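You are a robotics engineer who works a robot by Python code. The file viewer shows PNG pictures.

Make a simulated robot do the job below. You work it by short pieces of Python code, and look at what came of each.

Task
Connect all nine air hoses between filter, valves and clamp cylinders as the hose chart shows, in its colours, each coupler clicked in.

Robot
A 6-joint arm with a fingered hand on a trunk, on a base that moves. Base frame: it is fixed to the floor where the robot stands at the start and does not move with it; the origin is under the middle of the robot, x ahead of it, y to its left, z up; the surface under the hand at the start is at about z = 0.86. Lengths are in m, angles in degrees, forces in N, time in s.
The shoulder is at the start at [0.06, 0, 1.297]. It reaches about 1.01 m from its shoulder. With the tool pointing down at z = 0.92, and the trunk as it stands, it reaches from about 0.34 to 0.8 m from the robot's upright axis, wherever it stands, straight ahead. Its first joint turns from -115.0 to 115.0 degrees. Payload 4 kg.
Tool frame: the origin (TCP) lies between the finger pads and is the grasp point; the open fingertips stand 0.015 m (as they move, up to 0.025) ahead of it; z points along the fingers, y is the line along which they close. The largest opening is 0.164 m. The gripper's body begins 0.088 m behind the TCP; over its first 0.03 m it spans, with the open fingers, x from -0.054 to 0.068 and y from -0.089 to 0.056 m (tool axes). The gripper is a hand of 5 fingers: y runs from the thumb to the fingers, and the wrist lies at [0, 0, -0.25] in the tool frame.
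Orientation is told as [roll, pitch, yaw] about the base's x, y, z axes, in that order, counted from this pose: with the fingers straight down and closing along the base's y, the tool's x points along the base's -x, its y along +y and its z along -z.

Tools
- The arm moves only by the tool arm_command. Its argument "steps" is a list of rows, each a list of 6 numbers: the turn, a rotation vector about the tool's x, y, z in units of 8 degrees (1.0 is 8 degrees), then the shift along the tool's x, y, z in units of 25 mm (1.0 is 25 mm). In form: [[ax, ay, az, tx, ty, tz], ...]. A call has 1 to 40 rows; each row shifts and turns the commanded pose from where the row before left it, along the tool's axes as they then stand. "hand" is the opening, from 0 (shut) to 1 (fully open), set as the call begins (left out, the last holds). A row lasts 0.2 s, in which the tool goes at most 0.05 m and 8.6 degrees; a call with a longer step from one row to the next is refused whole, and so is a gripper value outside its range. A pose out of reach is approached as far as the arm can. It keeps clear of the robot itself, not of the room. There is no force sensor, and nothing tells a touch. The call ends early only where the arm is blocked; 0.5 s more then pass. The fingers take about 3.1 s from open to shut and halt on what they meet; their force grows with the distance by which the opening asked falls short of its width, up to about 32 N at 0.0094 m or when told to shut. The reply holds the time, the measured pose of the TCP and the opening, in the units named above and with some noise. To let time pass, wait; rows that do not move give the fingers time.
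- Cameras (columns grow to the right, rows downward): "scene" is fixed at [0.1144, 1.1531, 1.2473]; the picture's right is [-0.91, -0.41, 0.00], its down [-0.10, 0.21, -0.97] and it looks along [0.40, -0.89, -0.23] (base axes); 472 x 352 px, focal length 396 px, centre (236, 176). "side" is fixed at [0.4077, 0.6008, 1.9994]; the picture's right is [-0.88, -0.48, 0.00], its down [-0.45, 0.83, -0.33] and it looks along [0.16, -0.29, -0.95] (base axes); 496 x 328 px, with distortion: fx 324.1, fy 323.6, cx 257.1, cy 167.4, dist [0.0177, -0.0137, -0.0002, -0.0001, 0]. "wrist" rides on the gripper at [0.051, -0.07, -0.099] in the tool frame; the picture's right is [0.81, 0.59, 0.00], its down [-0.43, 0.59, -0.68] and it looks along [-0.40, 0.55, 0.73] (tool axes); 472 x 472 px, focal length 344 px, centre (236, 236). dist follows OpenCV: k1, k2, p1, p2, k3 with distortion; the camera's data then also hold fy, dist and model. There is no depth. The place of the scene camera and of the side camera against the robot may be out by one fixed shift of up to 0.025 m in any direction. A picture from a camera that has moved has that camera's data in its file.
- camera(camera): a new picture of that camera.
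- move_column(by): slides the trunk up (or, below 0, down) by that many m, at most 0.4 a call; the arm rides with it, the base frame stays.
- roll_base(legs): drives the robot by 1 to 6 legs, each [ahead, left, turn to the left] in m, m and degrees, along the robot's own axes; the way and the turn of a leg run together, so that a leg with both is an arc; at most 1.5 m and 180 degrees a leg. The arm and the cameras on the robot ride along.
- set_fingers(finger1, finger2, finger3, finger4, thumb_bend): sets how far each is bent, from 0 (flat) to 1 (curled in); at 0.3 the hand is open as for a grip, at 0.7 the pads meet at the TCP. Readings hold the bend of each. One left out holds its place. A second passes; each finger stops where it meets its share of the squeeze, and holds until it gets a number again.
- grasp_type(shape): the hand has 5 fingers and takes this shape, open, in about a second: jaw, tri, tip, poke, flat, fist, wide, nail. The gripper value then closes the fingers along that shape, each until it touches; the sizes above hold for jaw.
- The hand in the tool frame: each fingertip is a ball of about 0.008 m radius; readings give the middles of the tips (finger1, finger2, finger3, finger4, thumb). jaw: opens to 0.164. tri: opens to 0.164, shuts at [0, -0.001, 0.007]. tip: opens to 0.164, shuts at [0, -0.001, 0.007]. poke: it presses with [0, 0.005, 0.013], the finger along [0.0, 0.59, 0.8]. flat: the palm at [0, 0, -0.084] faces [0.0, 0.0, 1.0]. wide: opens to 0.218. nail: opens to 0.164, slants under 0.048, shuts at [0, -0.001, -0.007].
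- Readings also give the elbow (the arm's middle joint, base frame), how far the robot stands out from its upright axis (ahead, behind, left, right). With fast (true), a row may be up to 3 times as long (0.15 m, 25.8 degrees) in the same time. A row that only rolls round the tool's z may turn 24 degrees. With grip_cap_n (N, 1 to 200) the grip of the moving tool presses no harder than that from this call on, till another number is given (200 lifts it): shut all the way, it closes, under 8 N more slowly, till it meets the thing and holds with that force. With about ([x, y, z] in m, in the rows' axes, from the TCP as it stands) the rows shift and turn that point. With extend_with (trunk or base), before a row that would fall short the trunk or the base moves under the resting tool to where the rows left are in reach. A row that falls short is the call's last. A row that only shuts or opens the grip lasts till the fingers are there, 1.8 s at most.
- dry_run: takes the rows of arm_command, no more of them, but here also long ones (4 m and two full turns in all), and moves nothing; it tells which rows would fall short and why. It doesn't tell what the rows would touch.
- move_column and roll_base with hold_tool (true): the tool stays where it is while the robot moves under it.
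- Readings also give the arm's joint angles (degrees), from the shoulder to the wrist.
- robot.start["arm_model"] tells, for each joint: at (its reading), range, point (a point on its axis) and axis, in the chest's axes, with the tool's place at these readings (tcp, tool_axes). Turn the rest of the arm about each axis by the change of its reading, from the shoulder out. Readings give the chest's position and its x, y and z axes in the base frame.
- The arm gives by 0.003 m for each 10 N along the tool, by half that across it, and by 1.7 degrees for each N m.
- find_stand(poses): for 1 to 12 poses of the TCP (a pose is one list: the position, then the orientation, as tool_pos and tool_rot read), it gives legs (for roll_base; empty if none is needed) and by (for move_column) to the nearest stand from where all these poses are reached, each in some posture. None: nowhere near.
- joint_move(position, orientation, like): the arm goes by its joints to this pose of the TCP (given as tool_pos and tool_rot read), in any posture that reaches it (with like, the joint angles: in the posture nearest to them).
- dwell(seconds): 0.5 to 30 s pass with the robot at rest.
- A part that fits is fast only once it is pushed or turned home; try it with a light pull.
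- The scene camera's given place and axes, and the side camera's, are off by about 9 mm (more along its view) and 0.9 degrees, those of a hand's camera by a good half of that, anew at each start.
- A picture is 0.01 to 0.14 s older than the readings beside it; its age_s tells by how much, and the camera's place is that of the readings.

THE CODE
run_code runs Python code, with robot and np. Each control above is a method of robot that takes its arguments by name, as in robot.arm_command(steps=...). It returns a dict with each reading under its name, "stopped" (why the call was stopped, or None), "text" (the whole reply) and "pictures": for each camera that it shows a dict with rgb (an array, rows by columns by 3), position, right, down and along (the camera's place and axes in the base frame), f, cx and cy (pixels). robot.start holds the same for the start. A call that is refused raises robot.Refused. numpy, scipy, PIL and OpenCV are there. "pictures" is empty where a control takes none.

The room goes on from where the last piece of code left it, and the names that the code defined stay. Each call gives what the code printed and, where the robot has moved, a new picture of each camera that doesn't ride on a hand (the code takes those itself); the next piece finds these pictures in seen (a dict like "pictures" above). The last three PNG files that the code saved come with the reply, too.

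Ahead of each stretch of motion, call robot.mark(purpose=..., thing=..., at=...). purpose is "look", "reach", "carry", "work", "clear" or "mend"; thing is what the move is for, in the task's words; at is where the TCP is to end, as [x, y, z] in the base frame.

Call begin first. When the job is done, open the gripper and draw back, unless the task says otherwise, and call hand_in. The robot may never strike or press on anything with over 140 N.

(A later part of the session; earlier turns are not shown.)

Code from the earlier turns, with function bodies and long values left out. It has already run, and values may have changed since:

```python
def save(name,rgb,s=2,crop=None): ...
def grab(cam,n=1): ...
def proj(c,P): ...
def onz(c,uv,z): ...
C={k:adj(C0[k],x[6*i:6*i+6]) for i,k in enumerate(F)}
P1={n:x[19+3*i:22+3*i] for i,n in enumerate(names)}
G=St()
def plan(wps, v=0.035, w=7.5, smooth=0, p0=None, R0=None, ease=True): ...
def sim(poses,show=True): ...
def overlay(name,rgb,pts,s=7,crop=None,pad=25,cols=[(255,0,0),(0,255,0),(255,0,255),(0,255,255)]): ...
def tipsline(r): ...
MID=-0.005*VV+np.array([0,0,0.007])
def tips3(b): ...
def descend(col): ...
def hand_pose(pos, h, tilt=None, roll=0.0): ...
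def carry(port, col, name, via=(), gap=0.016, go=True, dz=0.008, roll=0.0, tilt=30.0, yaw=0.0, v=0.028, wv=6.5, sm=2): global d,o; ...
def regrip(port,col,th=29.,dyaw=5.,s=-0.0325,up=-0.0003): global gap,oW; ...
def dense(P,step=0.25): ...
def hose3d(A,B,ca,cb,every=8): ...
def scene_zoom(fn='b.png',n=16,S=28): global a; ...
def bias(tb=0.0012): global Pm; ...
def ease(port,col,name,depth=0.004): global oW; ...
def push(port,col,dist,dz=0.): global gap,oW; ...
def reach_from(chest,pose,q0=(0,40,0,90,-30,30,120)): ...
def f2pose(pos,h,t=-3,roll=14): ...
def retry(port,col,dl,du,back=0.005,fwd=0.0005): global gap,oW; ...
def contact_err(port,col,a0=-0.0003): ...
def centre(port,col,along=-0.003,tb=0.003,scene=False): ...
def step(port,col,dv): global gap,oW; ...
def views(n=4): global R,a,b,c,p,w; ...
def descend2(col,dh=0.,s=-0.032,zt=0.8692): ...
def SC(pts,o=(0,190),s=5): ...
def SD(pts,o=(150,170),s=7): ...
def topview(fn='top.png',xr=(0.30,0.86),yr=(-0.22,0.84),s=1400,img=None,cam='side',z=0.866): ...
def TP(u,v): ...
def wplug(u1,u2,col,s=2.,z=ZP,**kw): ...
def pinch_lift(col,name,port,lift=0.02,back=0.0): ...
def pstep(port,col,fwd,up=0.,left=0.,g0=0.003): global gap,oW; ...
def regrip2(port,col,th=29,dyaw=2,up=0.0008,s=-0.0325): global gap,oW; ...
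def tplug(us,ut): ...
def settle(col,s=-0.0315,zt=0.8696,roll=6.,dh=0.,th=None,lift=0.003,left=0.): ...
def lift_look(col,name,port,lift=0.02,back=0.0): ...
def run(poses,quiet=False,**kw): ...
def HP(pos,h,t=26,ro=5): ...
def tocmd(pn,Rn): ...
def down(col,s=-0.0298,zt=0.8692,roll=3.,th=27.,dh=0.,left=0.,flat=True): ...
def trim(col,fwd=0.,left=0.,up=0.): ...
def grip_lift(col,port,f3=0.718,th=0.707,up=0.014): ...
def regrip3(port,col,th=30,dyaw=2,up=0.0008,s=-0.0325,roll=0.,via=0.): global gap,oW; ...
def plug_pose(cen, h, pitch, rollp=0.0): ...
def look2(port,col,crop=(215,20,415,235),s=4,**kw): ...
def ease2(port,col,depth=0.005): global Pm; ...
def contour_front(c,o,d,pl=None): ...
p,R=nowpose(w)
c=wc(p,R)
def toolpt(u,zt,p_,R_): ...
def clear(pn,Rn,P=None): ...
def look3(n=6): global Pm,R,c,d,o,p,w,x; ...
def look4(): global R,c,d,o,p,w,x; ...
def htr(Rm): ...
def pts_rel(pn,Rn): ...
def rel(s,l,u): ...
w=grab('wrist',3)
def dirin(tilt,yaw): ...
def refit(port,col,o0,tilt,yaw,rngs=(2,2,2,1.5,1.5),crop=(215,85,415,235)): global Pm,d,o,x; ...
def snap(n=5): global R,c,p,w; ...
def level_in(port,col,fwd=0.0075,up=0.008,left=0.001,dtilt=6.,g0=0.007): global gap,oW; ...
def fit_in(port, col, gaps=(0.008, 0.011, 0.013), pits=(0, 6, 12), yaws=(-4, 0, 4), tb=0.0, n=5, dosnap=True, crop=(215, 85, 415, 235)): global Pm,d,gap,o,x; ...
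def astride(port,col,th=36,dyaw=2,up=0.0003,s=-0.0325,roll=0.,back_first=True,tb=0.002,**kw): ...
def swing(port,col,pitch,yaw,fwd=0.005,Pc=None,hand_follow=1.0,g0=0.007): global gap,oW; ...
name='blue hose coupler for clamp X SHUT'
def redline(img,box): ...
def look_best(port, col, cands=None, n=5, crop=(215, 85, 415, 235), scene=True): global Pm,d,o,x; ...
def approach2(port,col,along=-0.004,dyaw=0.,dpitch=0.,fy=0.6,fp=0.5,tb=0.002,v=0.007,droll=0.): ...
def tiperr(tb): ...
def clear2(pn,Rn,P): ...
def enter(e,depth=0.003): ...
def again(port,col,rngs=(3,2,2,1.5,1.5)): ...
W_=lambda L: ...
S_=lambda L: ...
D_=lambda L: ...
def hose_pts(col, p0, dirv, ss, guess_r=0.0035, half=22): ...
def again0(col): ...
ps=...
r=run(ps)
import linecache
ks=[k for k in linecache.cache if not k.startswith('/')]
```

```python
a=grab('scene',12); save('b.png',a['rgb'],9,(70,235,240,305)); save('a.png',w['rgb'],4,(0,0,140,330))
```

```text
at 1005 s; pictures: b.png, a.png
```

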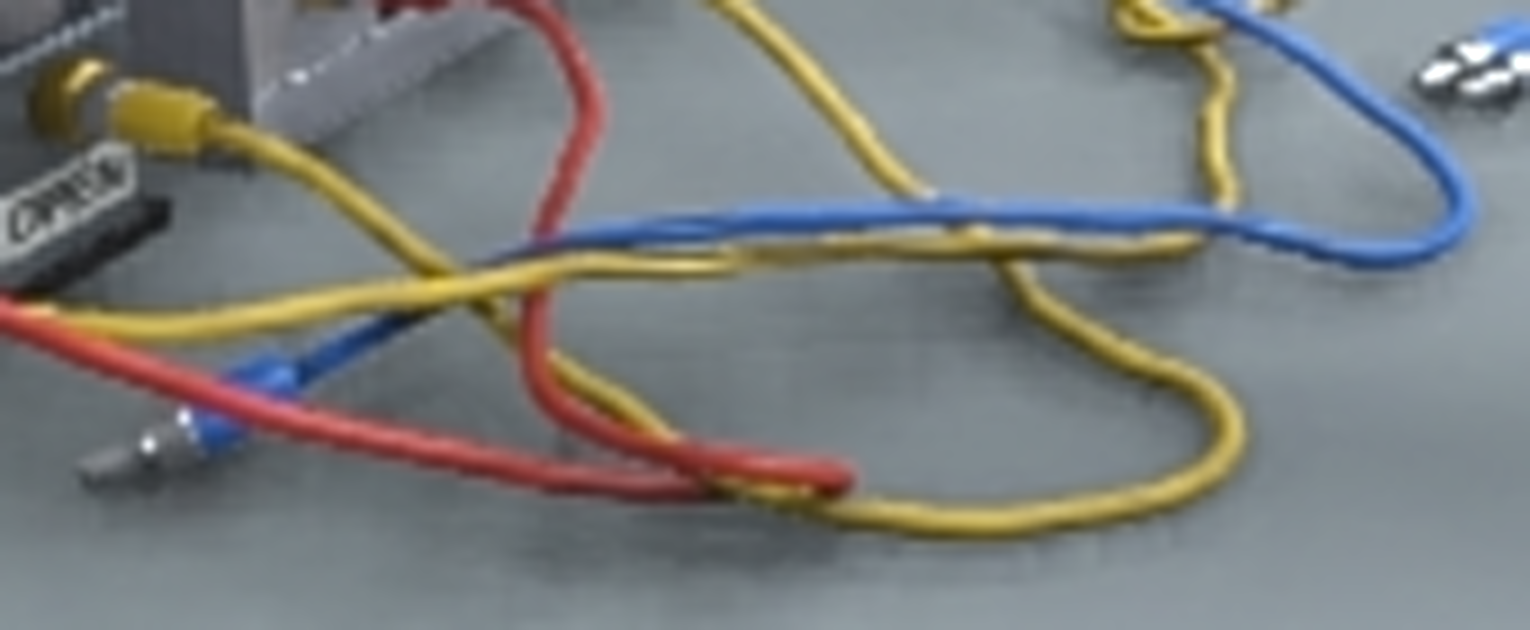

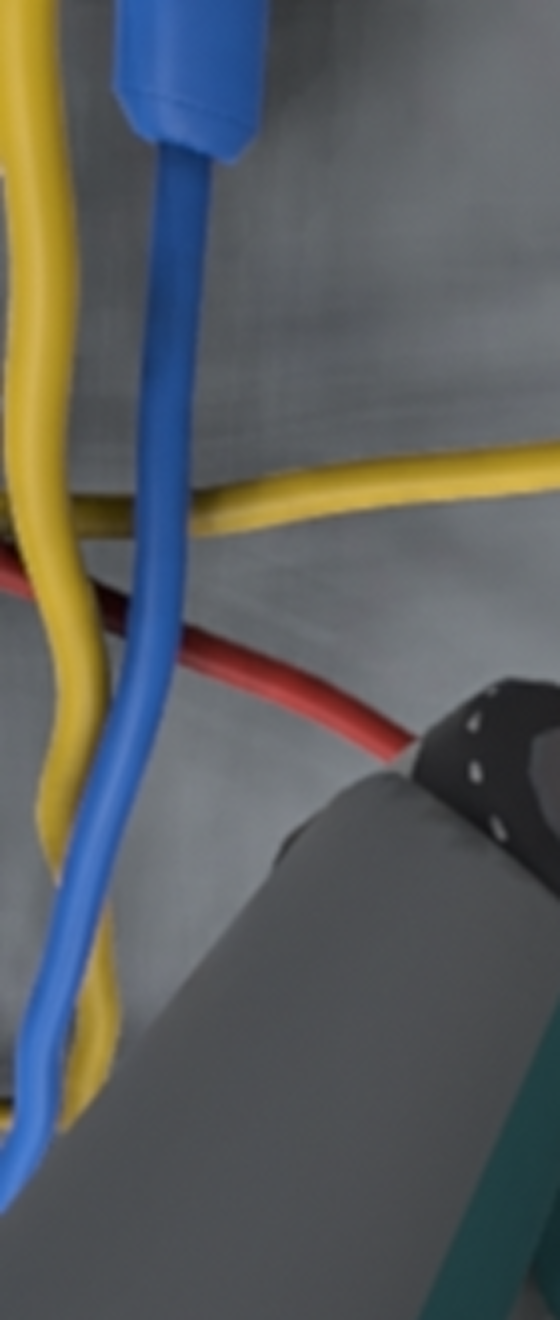

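```python
cs=C['scene']
Bw=np.array([(185,150),(172,330),(162,510),(150,660),(110,800),(75,920),(45,1040),(30,1140),(0,1190)])/4.
Bs=np.array([(280,382),(400,325),(500,268),(560,240),(700,222),(860,213),(1050,213),(1220,220),(1310,248),(1380,258),(1450,240)])/9.+[70,235]
Yw=np.array([(25,0),(45,250),(35,450),(55,560),(85,680),(62,800),(65,850),(95,960),(100,1030),(70,1120)])/4.
Ys=np.array([(50,315),(160,328),(330,305),(470,285),(580,265),(720,262),(830,247),(970,240),(1130,250),(1200,240),(1225,200)])/9.+[70,235]
np.set_printoptions(suppress=True,linewidth=160)
HB=hose3d(Bw,Bs,c,cs,every=70); HY=hose3d(Yw,Ys,c,cs,every=70)
print(HB.round(4)); print(HY.round(4))
print('tip on table',onz(cs,np.array([85,478])/9.+[70,235],0.865))
print({k:P1[k].round(4) for k in ['WO','XO','WS','XS','F']})
```

```text
[[0.672  0.5694 0.878  0.0002]
 [0.6675 0.5638 0.8802 0.0001]
 [0.6629 0.5582 0.8825 0.0002]
 [0.6581 0.5522 0.8849 0.0001]
 [0.6533 0.5462 0.8878 0.0002]
 [0.6484 0.5401 0.891  0.    ]
 [0.6433 0.534  0.8944 0.0001]
 [0.638  0.5275 0.8972 0.0001]
 [0.6315 0.5214 0.8996 0.0001]
 [0.6237 0.5137 0.8996 0.0001]
 [0.6156 0.506  0.8997 0.0001]
 [0.6068 0.4974 0.8993 0.0001]
 [0.5971 0.4873 0.8979 0.    ]
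 [0.5867 0.4762 0.8963 0.0001]
 [0.5751 0.4624 0.8932 0.    ]
 [0.5624 0.4509 0.8911 0.    ]]
[[0.6675 0.5912 0.9025 0.0001]
 [0.6645 0.5863 0.9019 0.0001]
 [0.6611 0.5808 0.9012 0.0002]
 [0.6576 0.5751 0.9005 0.0002]
 [0.6536 0.5692 0.8998 0.0002]
 [0.6491 0.5635 0.8996 0.0002]
 [0.6441 0.5571 0.8991 0.0001]
 [0.6395 0.5499 0.8983 0.0002]
 [0.6353 0.5418 0.8974 0.    ]
 [0.6312 0.5331 0.8963 0.0002]
 [0.6263 0.5238 0.8953 0.0001]
 [0.6182 0.5148 0.8934 0.0001]
 [0.61   0.5041 0.8909 0.    ]
 [0.6031 0.4911 0.8881 0.    ]
 [0.5962 0.477  0.8858 0.0001]
 [0.5863 0.4619 0.8827 0.    ]
 [0.5739 0.4497 0.881  0.0001]]
tip on table [0.6972795  0.60562815 0.865     ]
{'WO': array([0.7601, 0.6287, 0.9099]), 'XO': array([0.7699, 0.5267, 0.91  ]), 'WS': array([0.7595, 0.6287, 0.9849]), 'XS': array([0.7698, 0.5295, 0.9845]), 'F': array([0.7497, 0.7388, 0.9848])}
at 1005 s; pictures: none, as the robot has not moved
```

```python
robot.mark(purpose='mend',thing=name,at=[0.607,0.497,0.905])
r=robot.set_fingers(finger2=0.61,finger3=0.658,thumb_bend=0.658); G.last=r; tipsline(r)
ps=plan([hand_pose([0.65,0.51,0.975],20,26,-6),hand_pose([0.604,0.494,0.925],44,27,0)],v=0.022,w=6,smooth=1)
sim(ps); r=run(ps); tipsline(r); views(8); save('b.png',a['rgb'],9,(70,225,240,305)); save('a.png',w['rgb'],3,(80,20,400,330))
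```

```text
t 1006.0 bend [1.0, 0.61, 0.65, 0.84, 0.65] f2 [16.3 22.1  7.1] f3 [-10.8  15.4   7. ] th [ -0.5 -17.    6. ] f3-th 34.0
rows 9 min [-23.  28.   0.  86. -28.  21.   6.] max [-10.  37.   0. 109.  38.  40. 107.] end [-10.  29.   0. 109.  38.  24.   6.] err 0.0 maxstep 17.6
t 1008.2 stopped None pos [0.6065, 0.493, 0.9313] err mm [ 2.7 -0.6 -1.3] deg [-0.1  0.1  0.2] q [-9.9, 28.9, 0.0, 108.5, 38.0, 24.4, 5.5]
t 1008.2 bend [1.0, 0.61, 0.65, 0.84, 0.65] f2 [16.3 22.1  7.1] f3 [-10.8  15.4   7. ] th [  0.2 -18.1   7. ] f3-th 35.3
at 1008 s; pictures: scene, side, c.png, b.png, a.png
```

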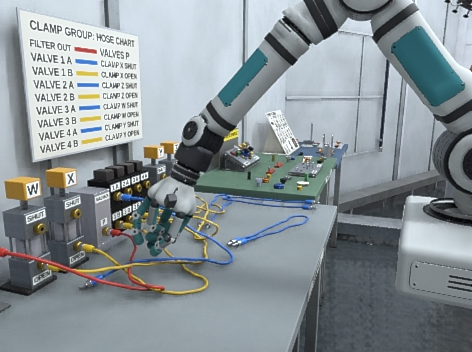

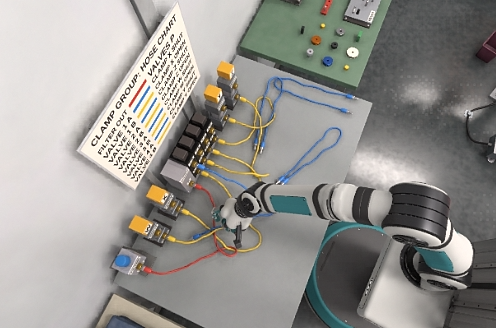

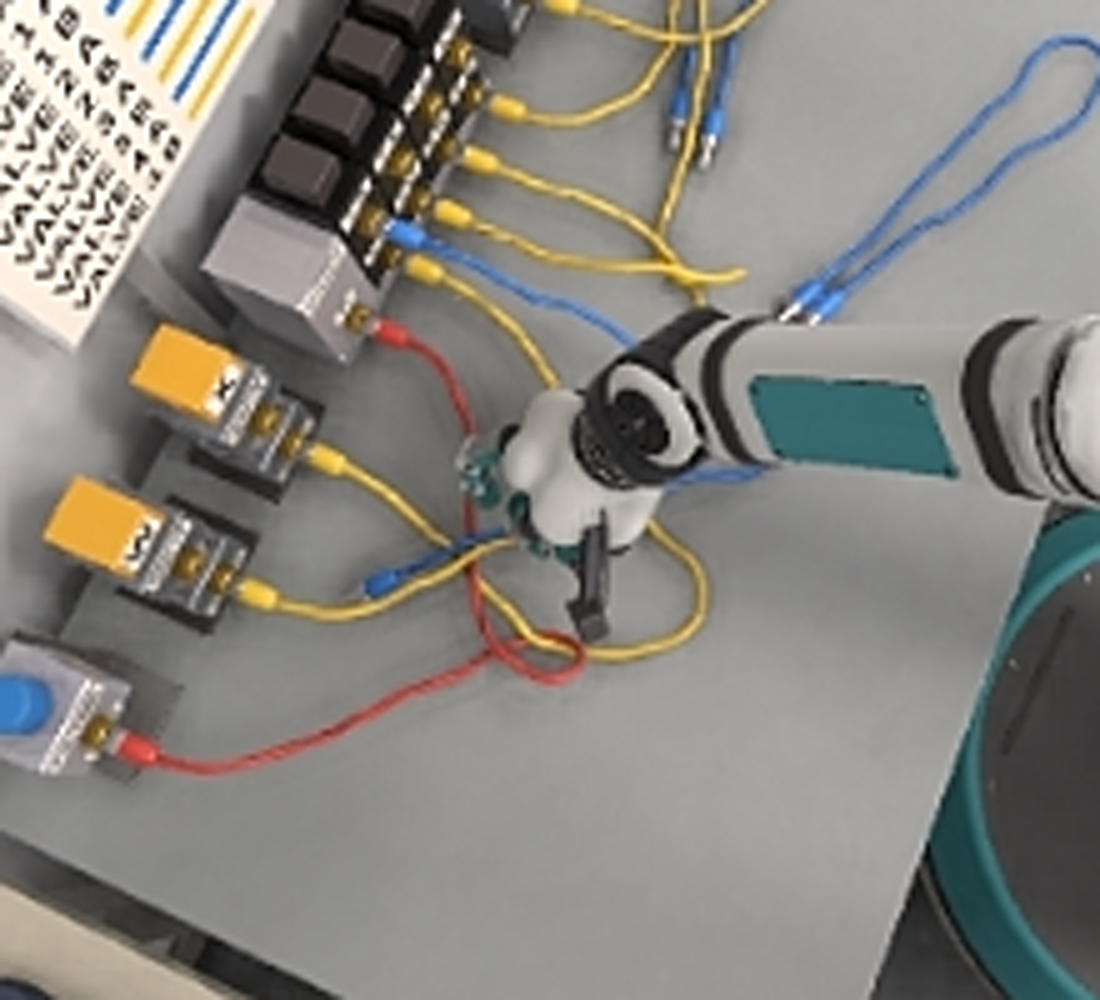

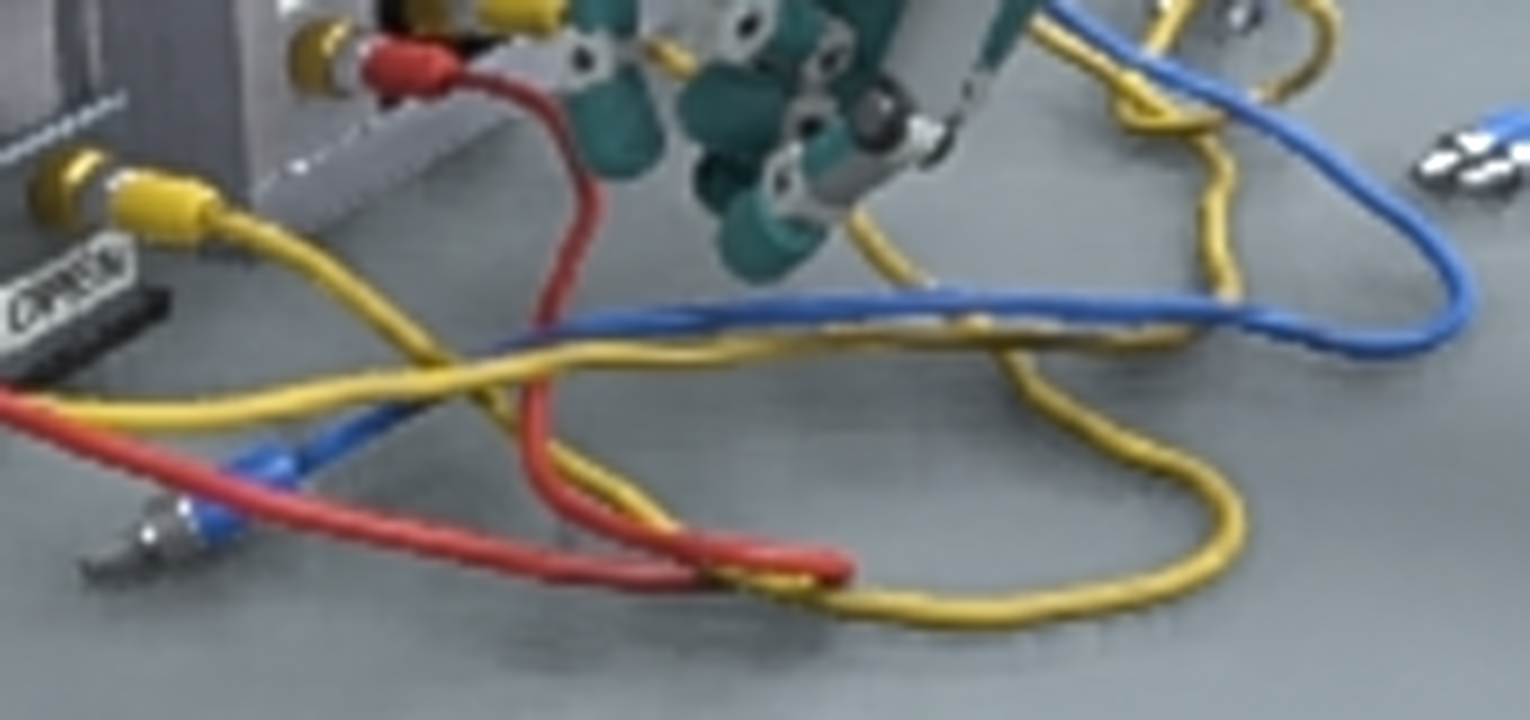

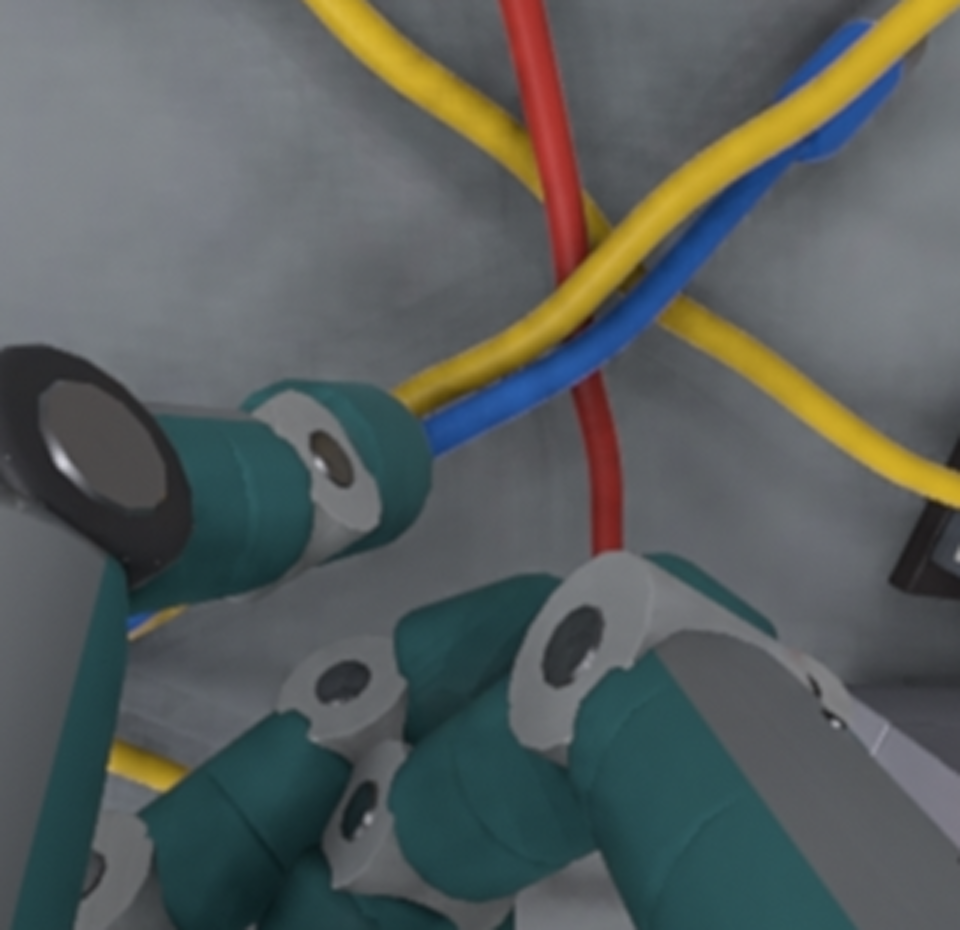

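```python
overlay('a.png',w['rgb'],[proj(c,HB[:,:3]),proj(c,HY[:,:3])],s=3,crop=(80,20,400,330))
T=np.array(G.last['fingertips'])@R.T+p; print(T.round(4), (p+R@MID).round(4))
overlay('b.png',a['rgb'],[proj(cs,HB[:,:3]),proj(cs,T)],s=12,crop=(110,225,210,285))
```

```text
a.png crop (80, 20, 400, 330) s 3
[[0.5874 0.4596 0.9658]
 [0.6341 0.4985 0.9355]
 [0.6176 0.4797 0.923 ]
 [0.6093 0.497  0.952 ]
 [0.5931 0.5051 0.9231]] [0.6065 0.4942 0.9241]
b.png crop (110, 225, 210, 285) s 12
at 1008 s; pictures: a.png, b.png
```

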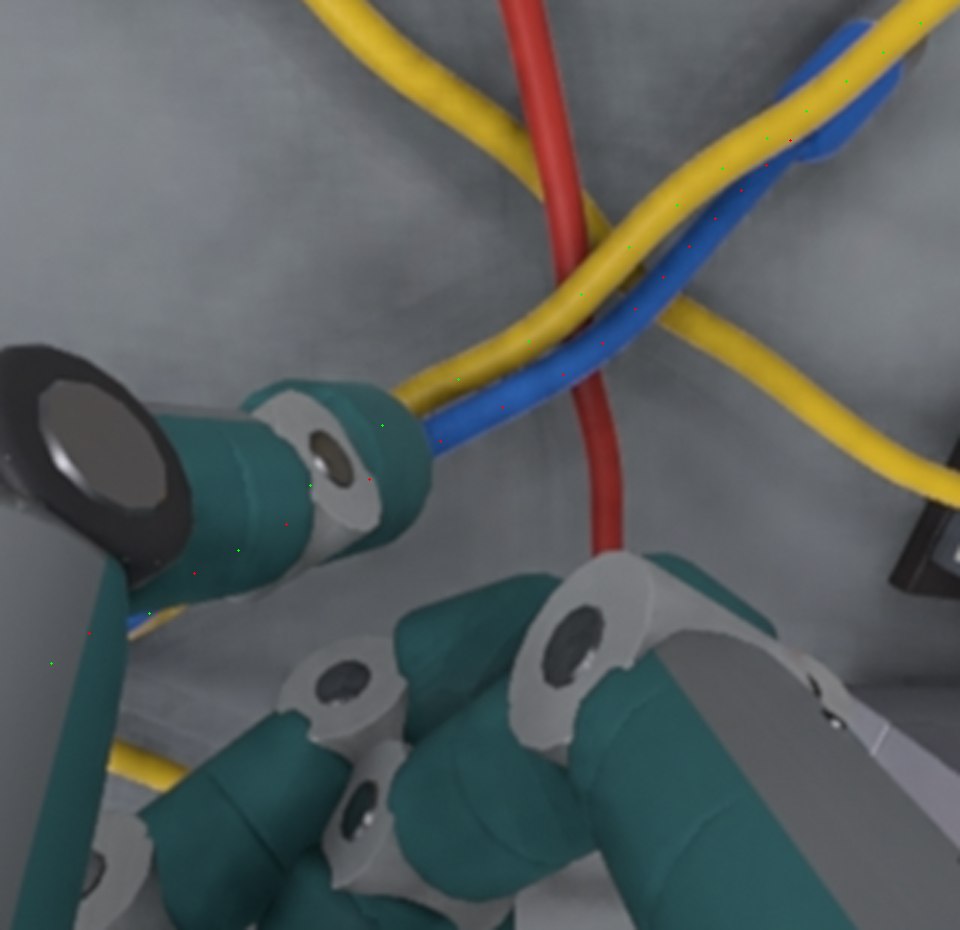

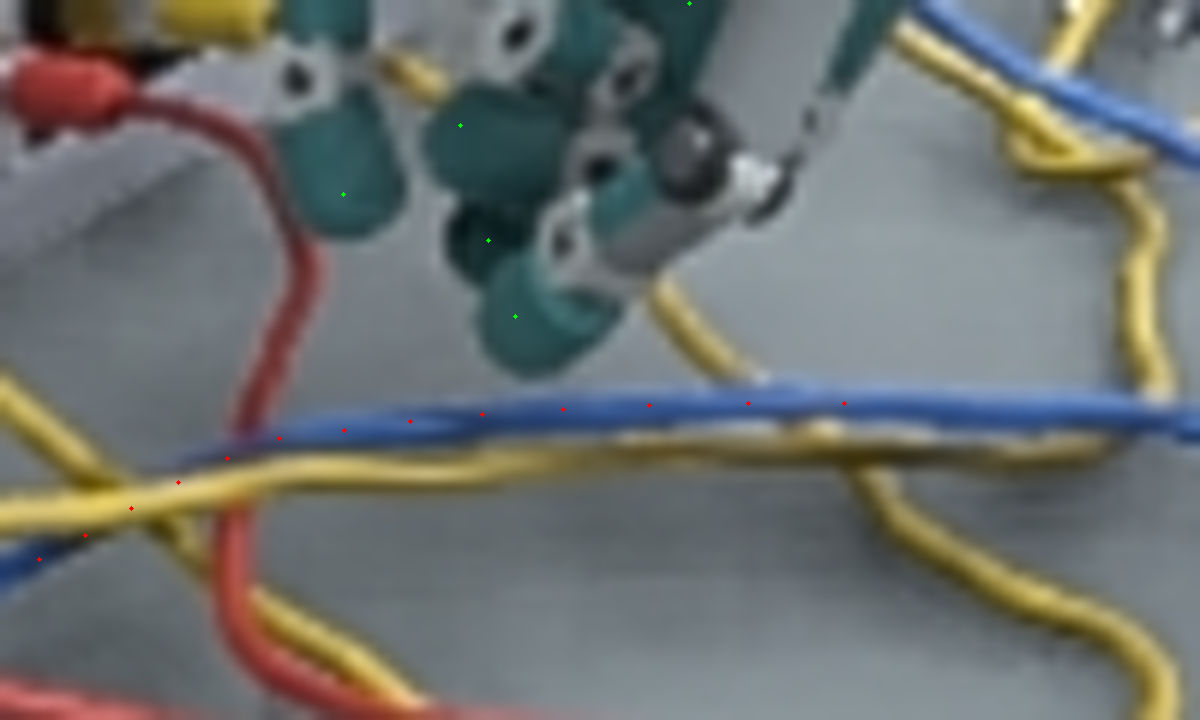

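```python
pn,Rn=tocmd(*hand_pose([0.6045,0.4940,0.8975],45,27,0))
r=run(plan([(pn,Rn)],v=0.009,smooth=1)); tipsline(r); views(8); save('b.png',a['rgb'],12,(110,225,210,285)); save('a.png',w['rgb'],3,(80,20,400,330))
print((np.array(G.last['fingertips'])@R.T+p).round(4))
```

```text
t 1009.4 stopped None pos [0.6045, 0.4935, 0.9045] err mm [ 2.7  0.1 -1.5] deg [-0.  -0.2 -0.3] q [-9.7, 31.7, 0.0, 109.1, 44.2, 21.9, -1.7]
t 1009.4 bend [1.0, 0.61, 0.65, 0.84, 0.65] f2 [16.3 22.1  7.1] f3 [-10.8  15.4   7. ] th [  0.2 -18.1   7. ] f3-th 35.3
[[0.5862 0.4587 0.938 ]
 [0.6328 0.498  0.9081]
 [0.6166 0.4792 0.8954]
 [0.608  0.4964 0.9244]
 [0.5919 0.5044 0.8954]]
at 1009 s; pictures: scene, side, c.png, b.png, a.png
```

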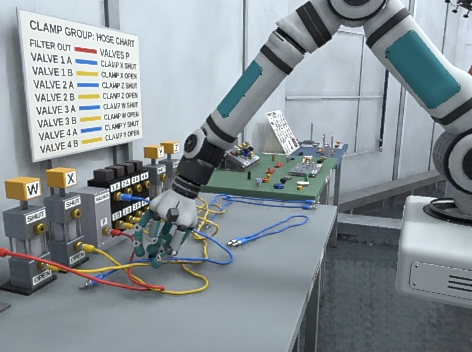

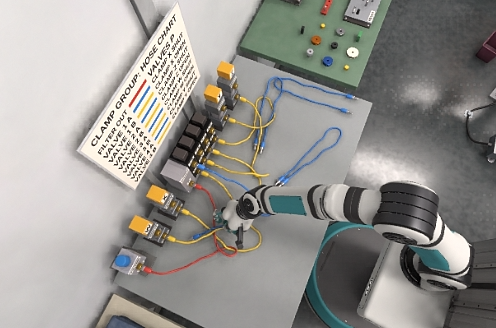

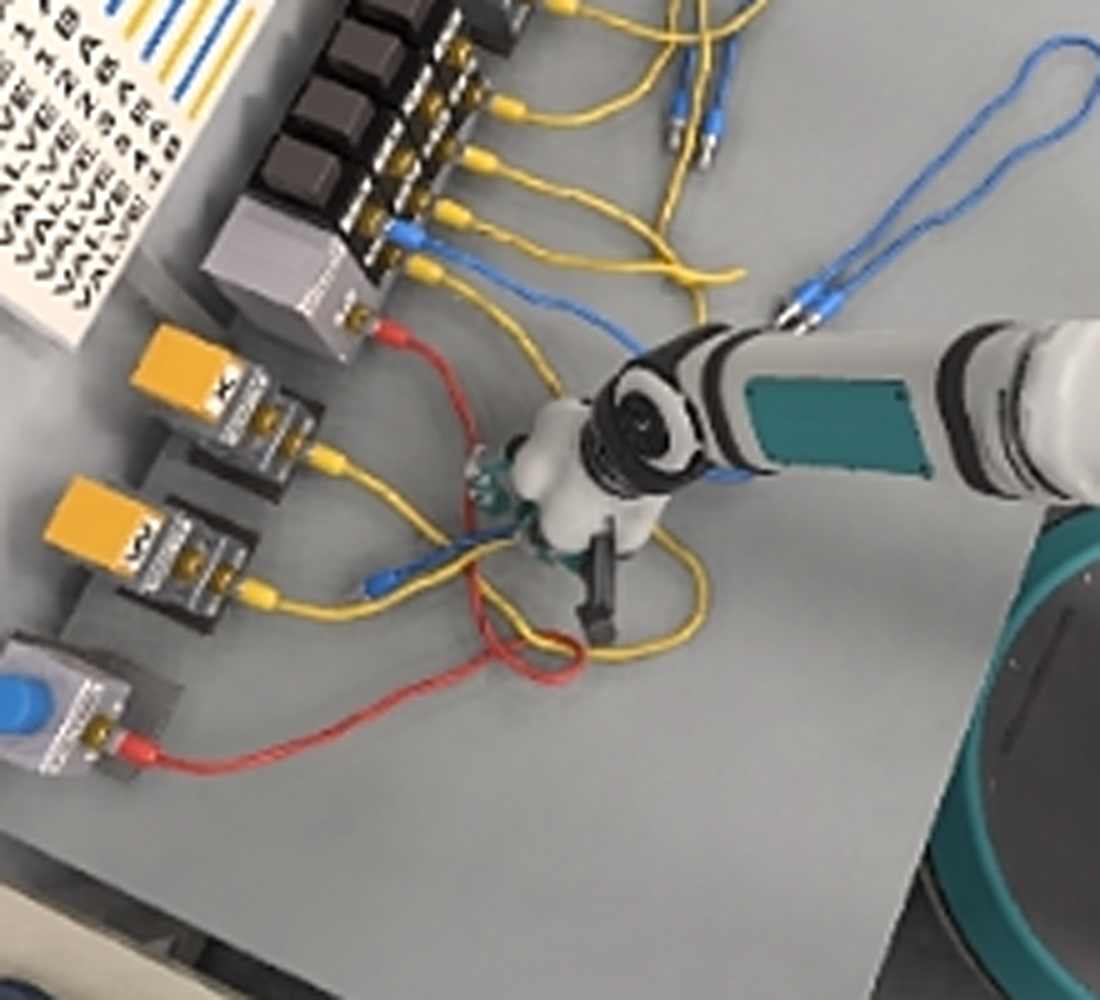

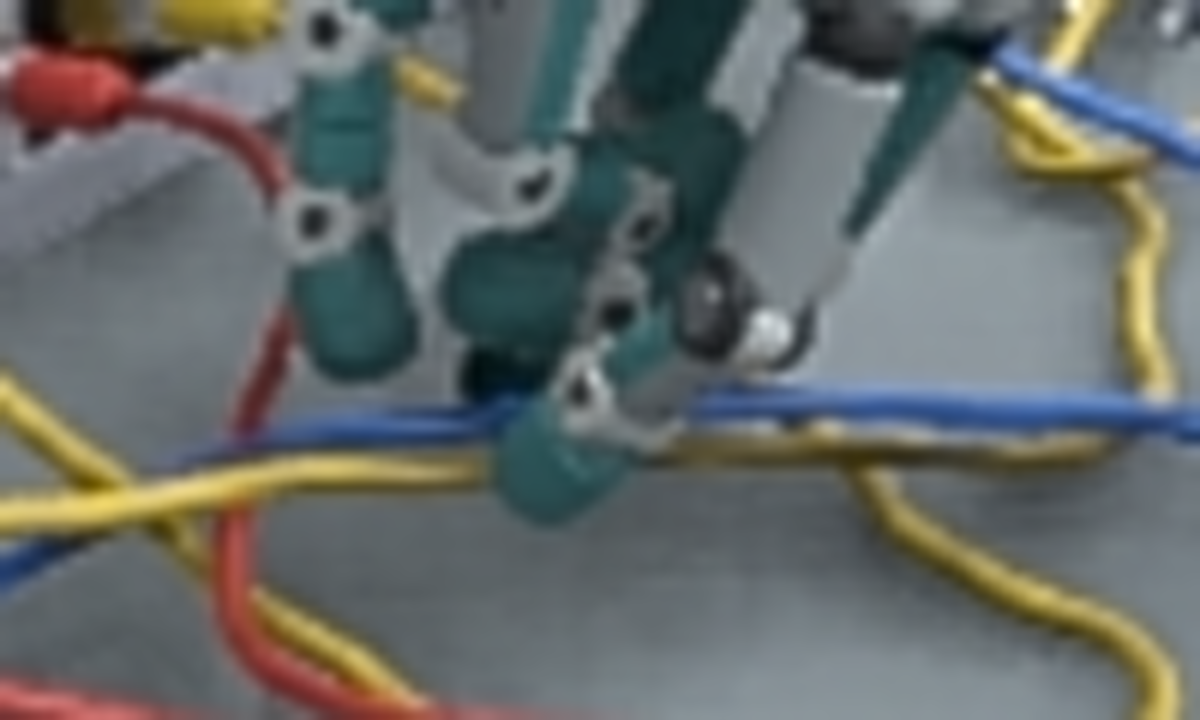

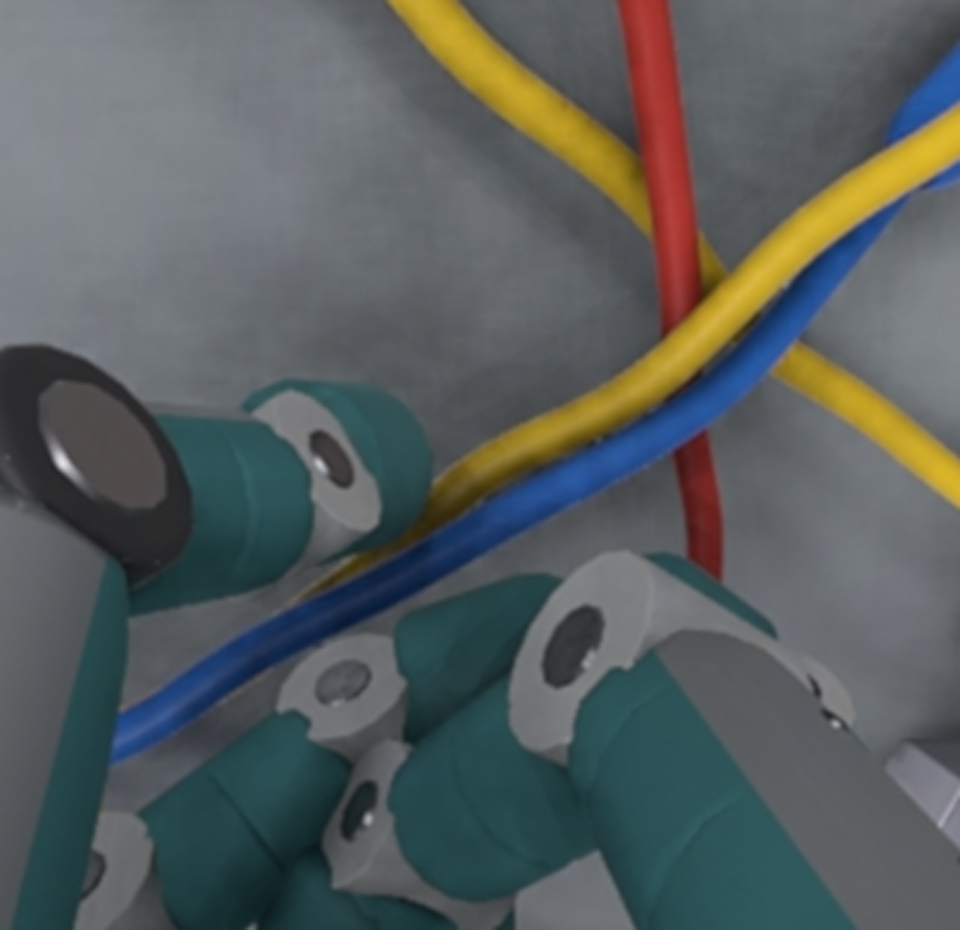

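```python
r=robot.set_fingers(finger3=0.718,thumb_bend=0.707); G.last=r; tipsline(r)
ps=plan([hand_pose([0.596,0.478,0.910],44,27,0),hand_pose([0.585,0.458,0.935],42,28,0)],v=0.014,w=6,smooth=1)
r=run(ps); tipsline(r); views()
```

```text
t 1010.6 bend [1.0, 0.61, 0.69, 0.84, 0.7] f2 [16.3 22.1  7.1] f3 [-6.6  7.3  6.4] th [ -0.7 -11.5   9. ] f3-th 19.9
t 1012.0 stopped None pos [0.5885, 0.4547, 0.9408] err mm [ 3.8 -2.8 -1.8] deg [ 0.  -0.1 -0.1] q [-6.0, 24.5, 0.0, 114.4, 43.5, 23.7, -1.4]
t 1012.0 bend [1.0, 0.61, 0.69, 0.84, 0.7] f2 [16.3 22.1  7.1] f3 [-6.6  7.3  6.4] th [ -0.7 -11.5   9. ] f3-th 19.9
at 1012 s; pictures: scene, side, a.png, b.png, c.png
```

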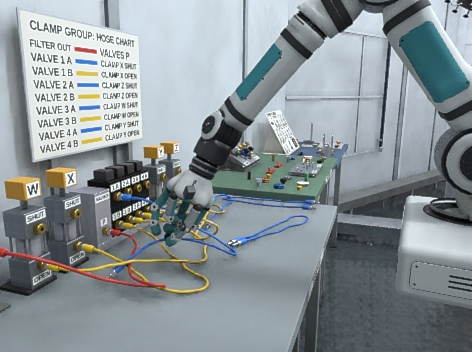

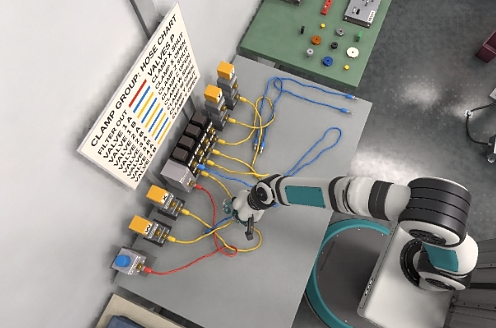

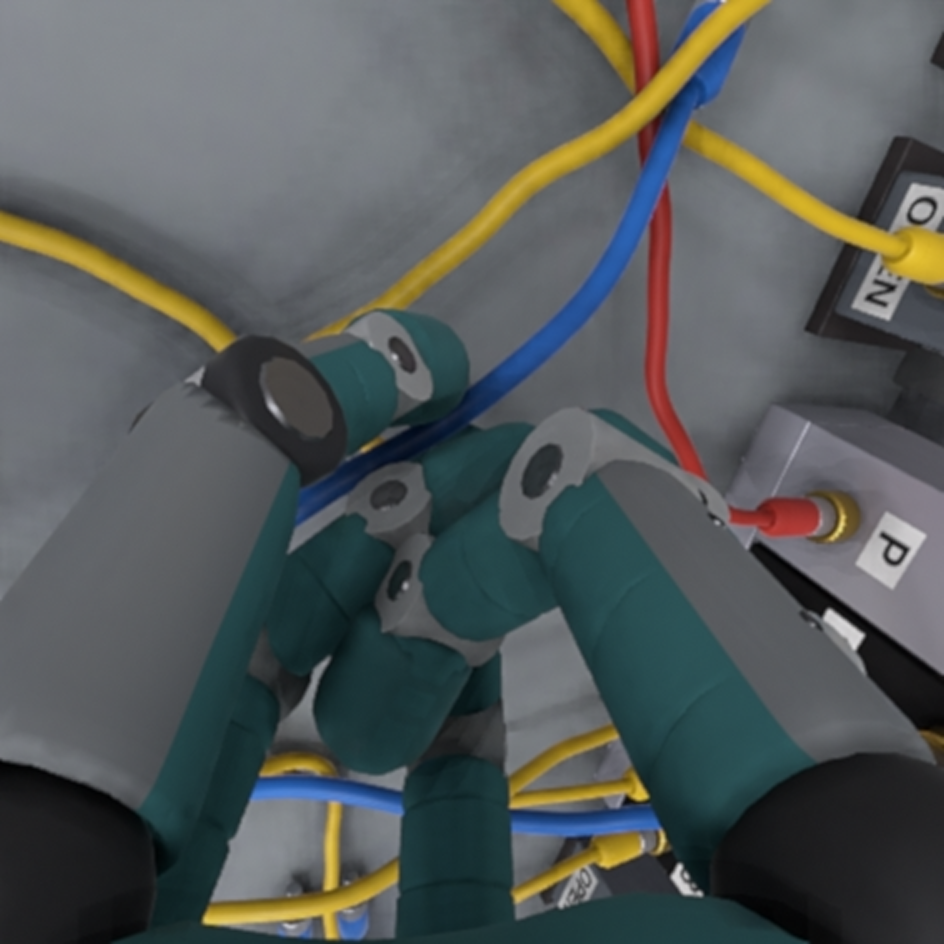

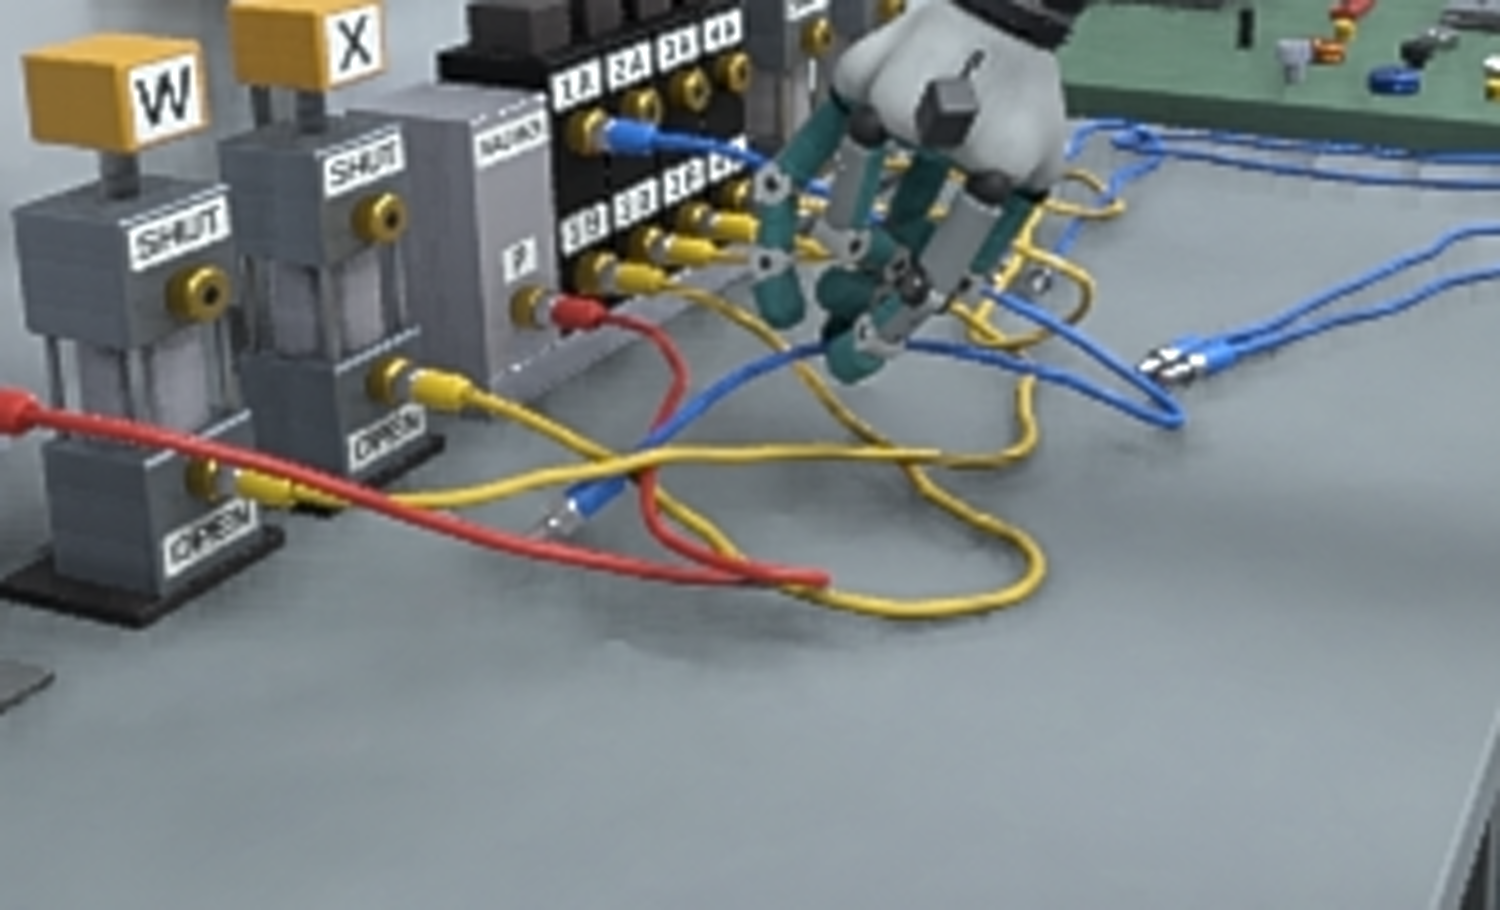

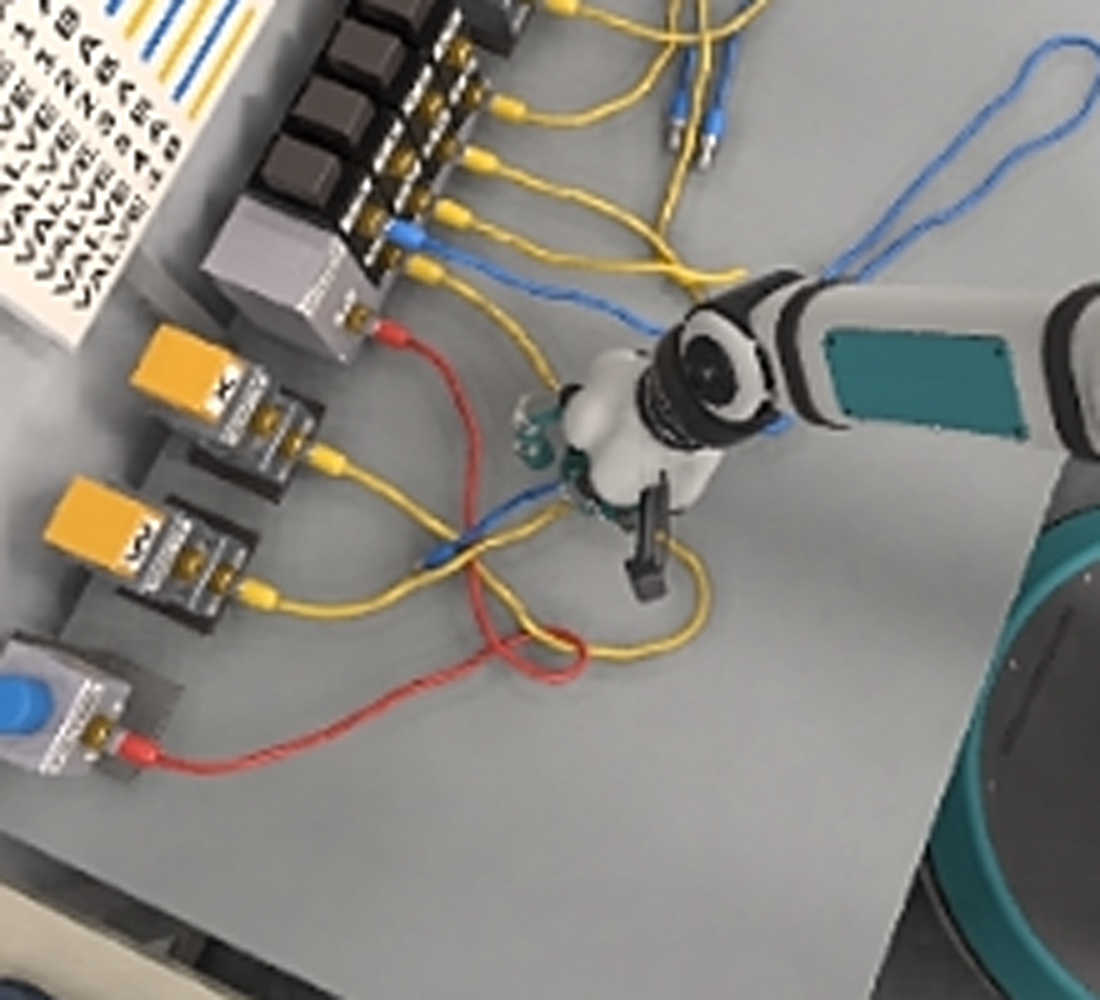

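```python
ps=plan([hand_pose([0.575,0.445,0.975],40,29,0),hand_pose([0.560,0.45,1.04],42,30,0)],v=0.02,w=6,smooth=1)
r=run(ps); tipsline(r); views()
```

```text
t 1013.9 stopped None pos [0.5631, 0.4487, 1.0461] err mm [ 3.6 -0.6 -1.5] deg [ 0.   0.  -0.1] q [-4.8, 10.2, 0.0, 117.2, 34.2, 32.5, 9.1]
t 1013.9 bend [1.0, 0.61, 0.69, 0.84, 0.7] f2 [16.3 22.1  7.1] f3 [-6.6  7.3  6.4] th [  0.2 -10.8   9.3] f3-th 19.6
at 1016 s; pictures: scene, side, a.png, b.png, c.png
```

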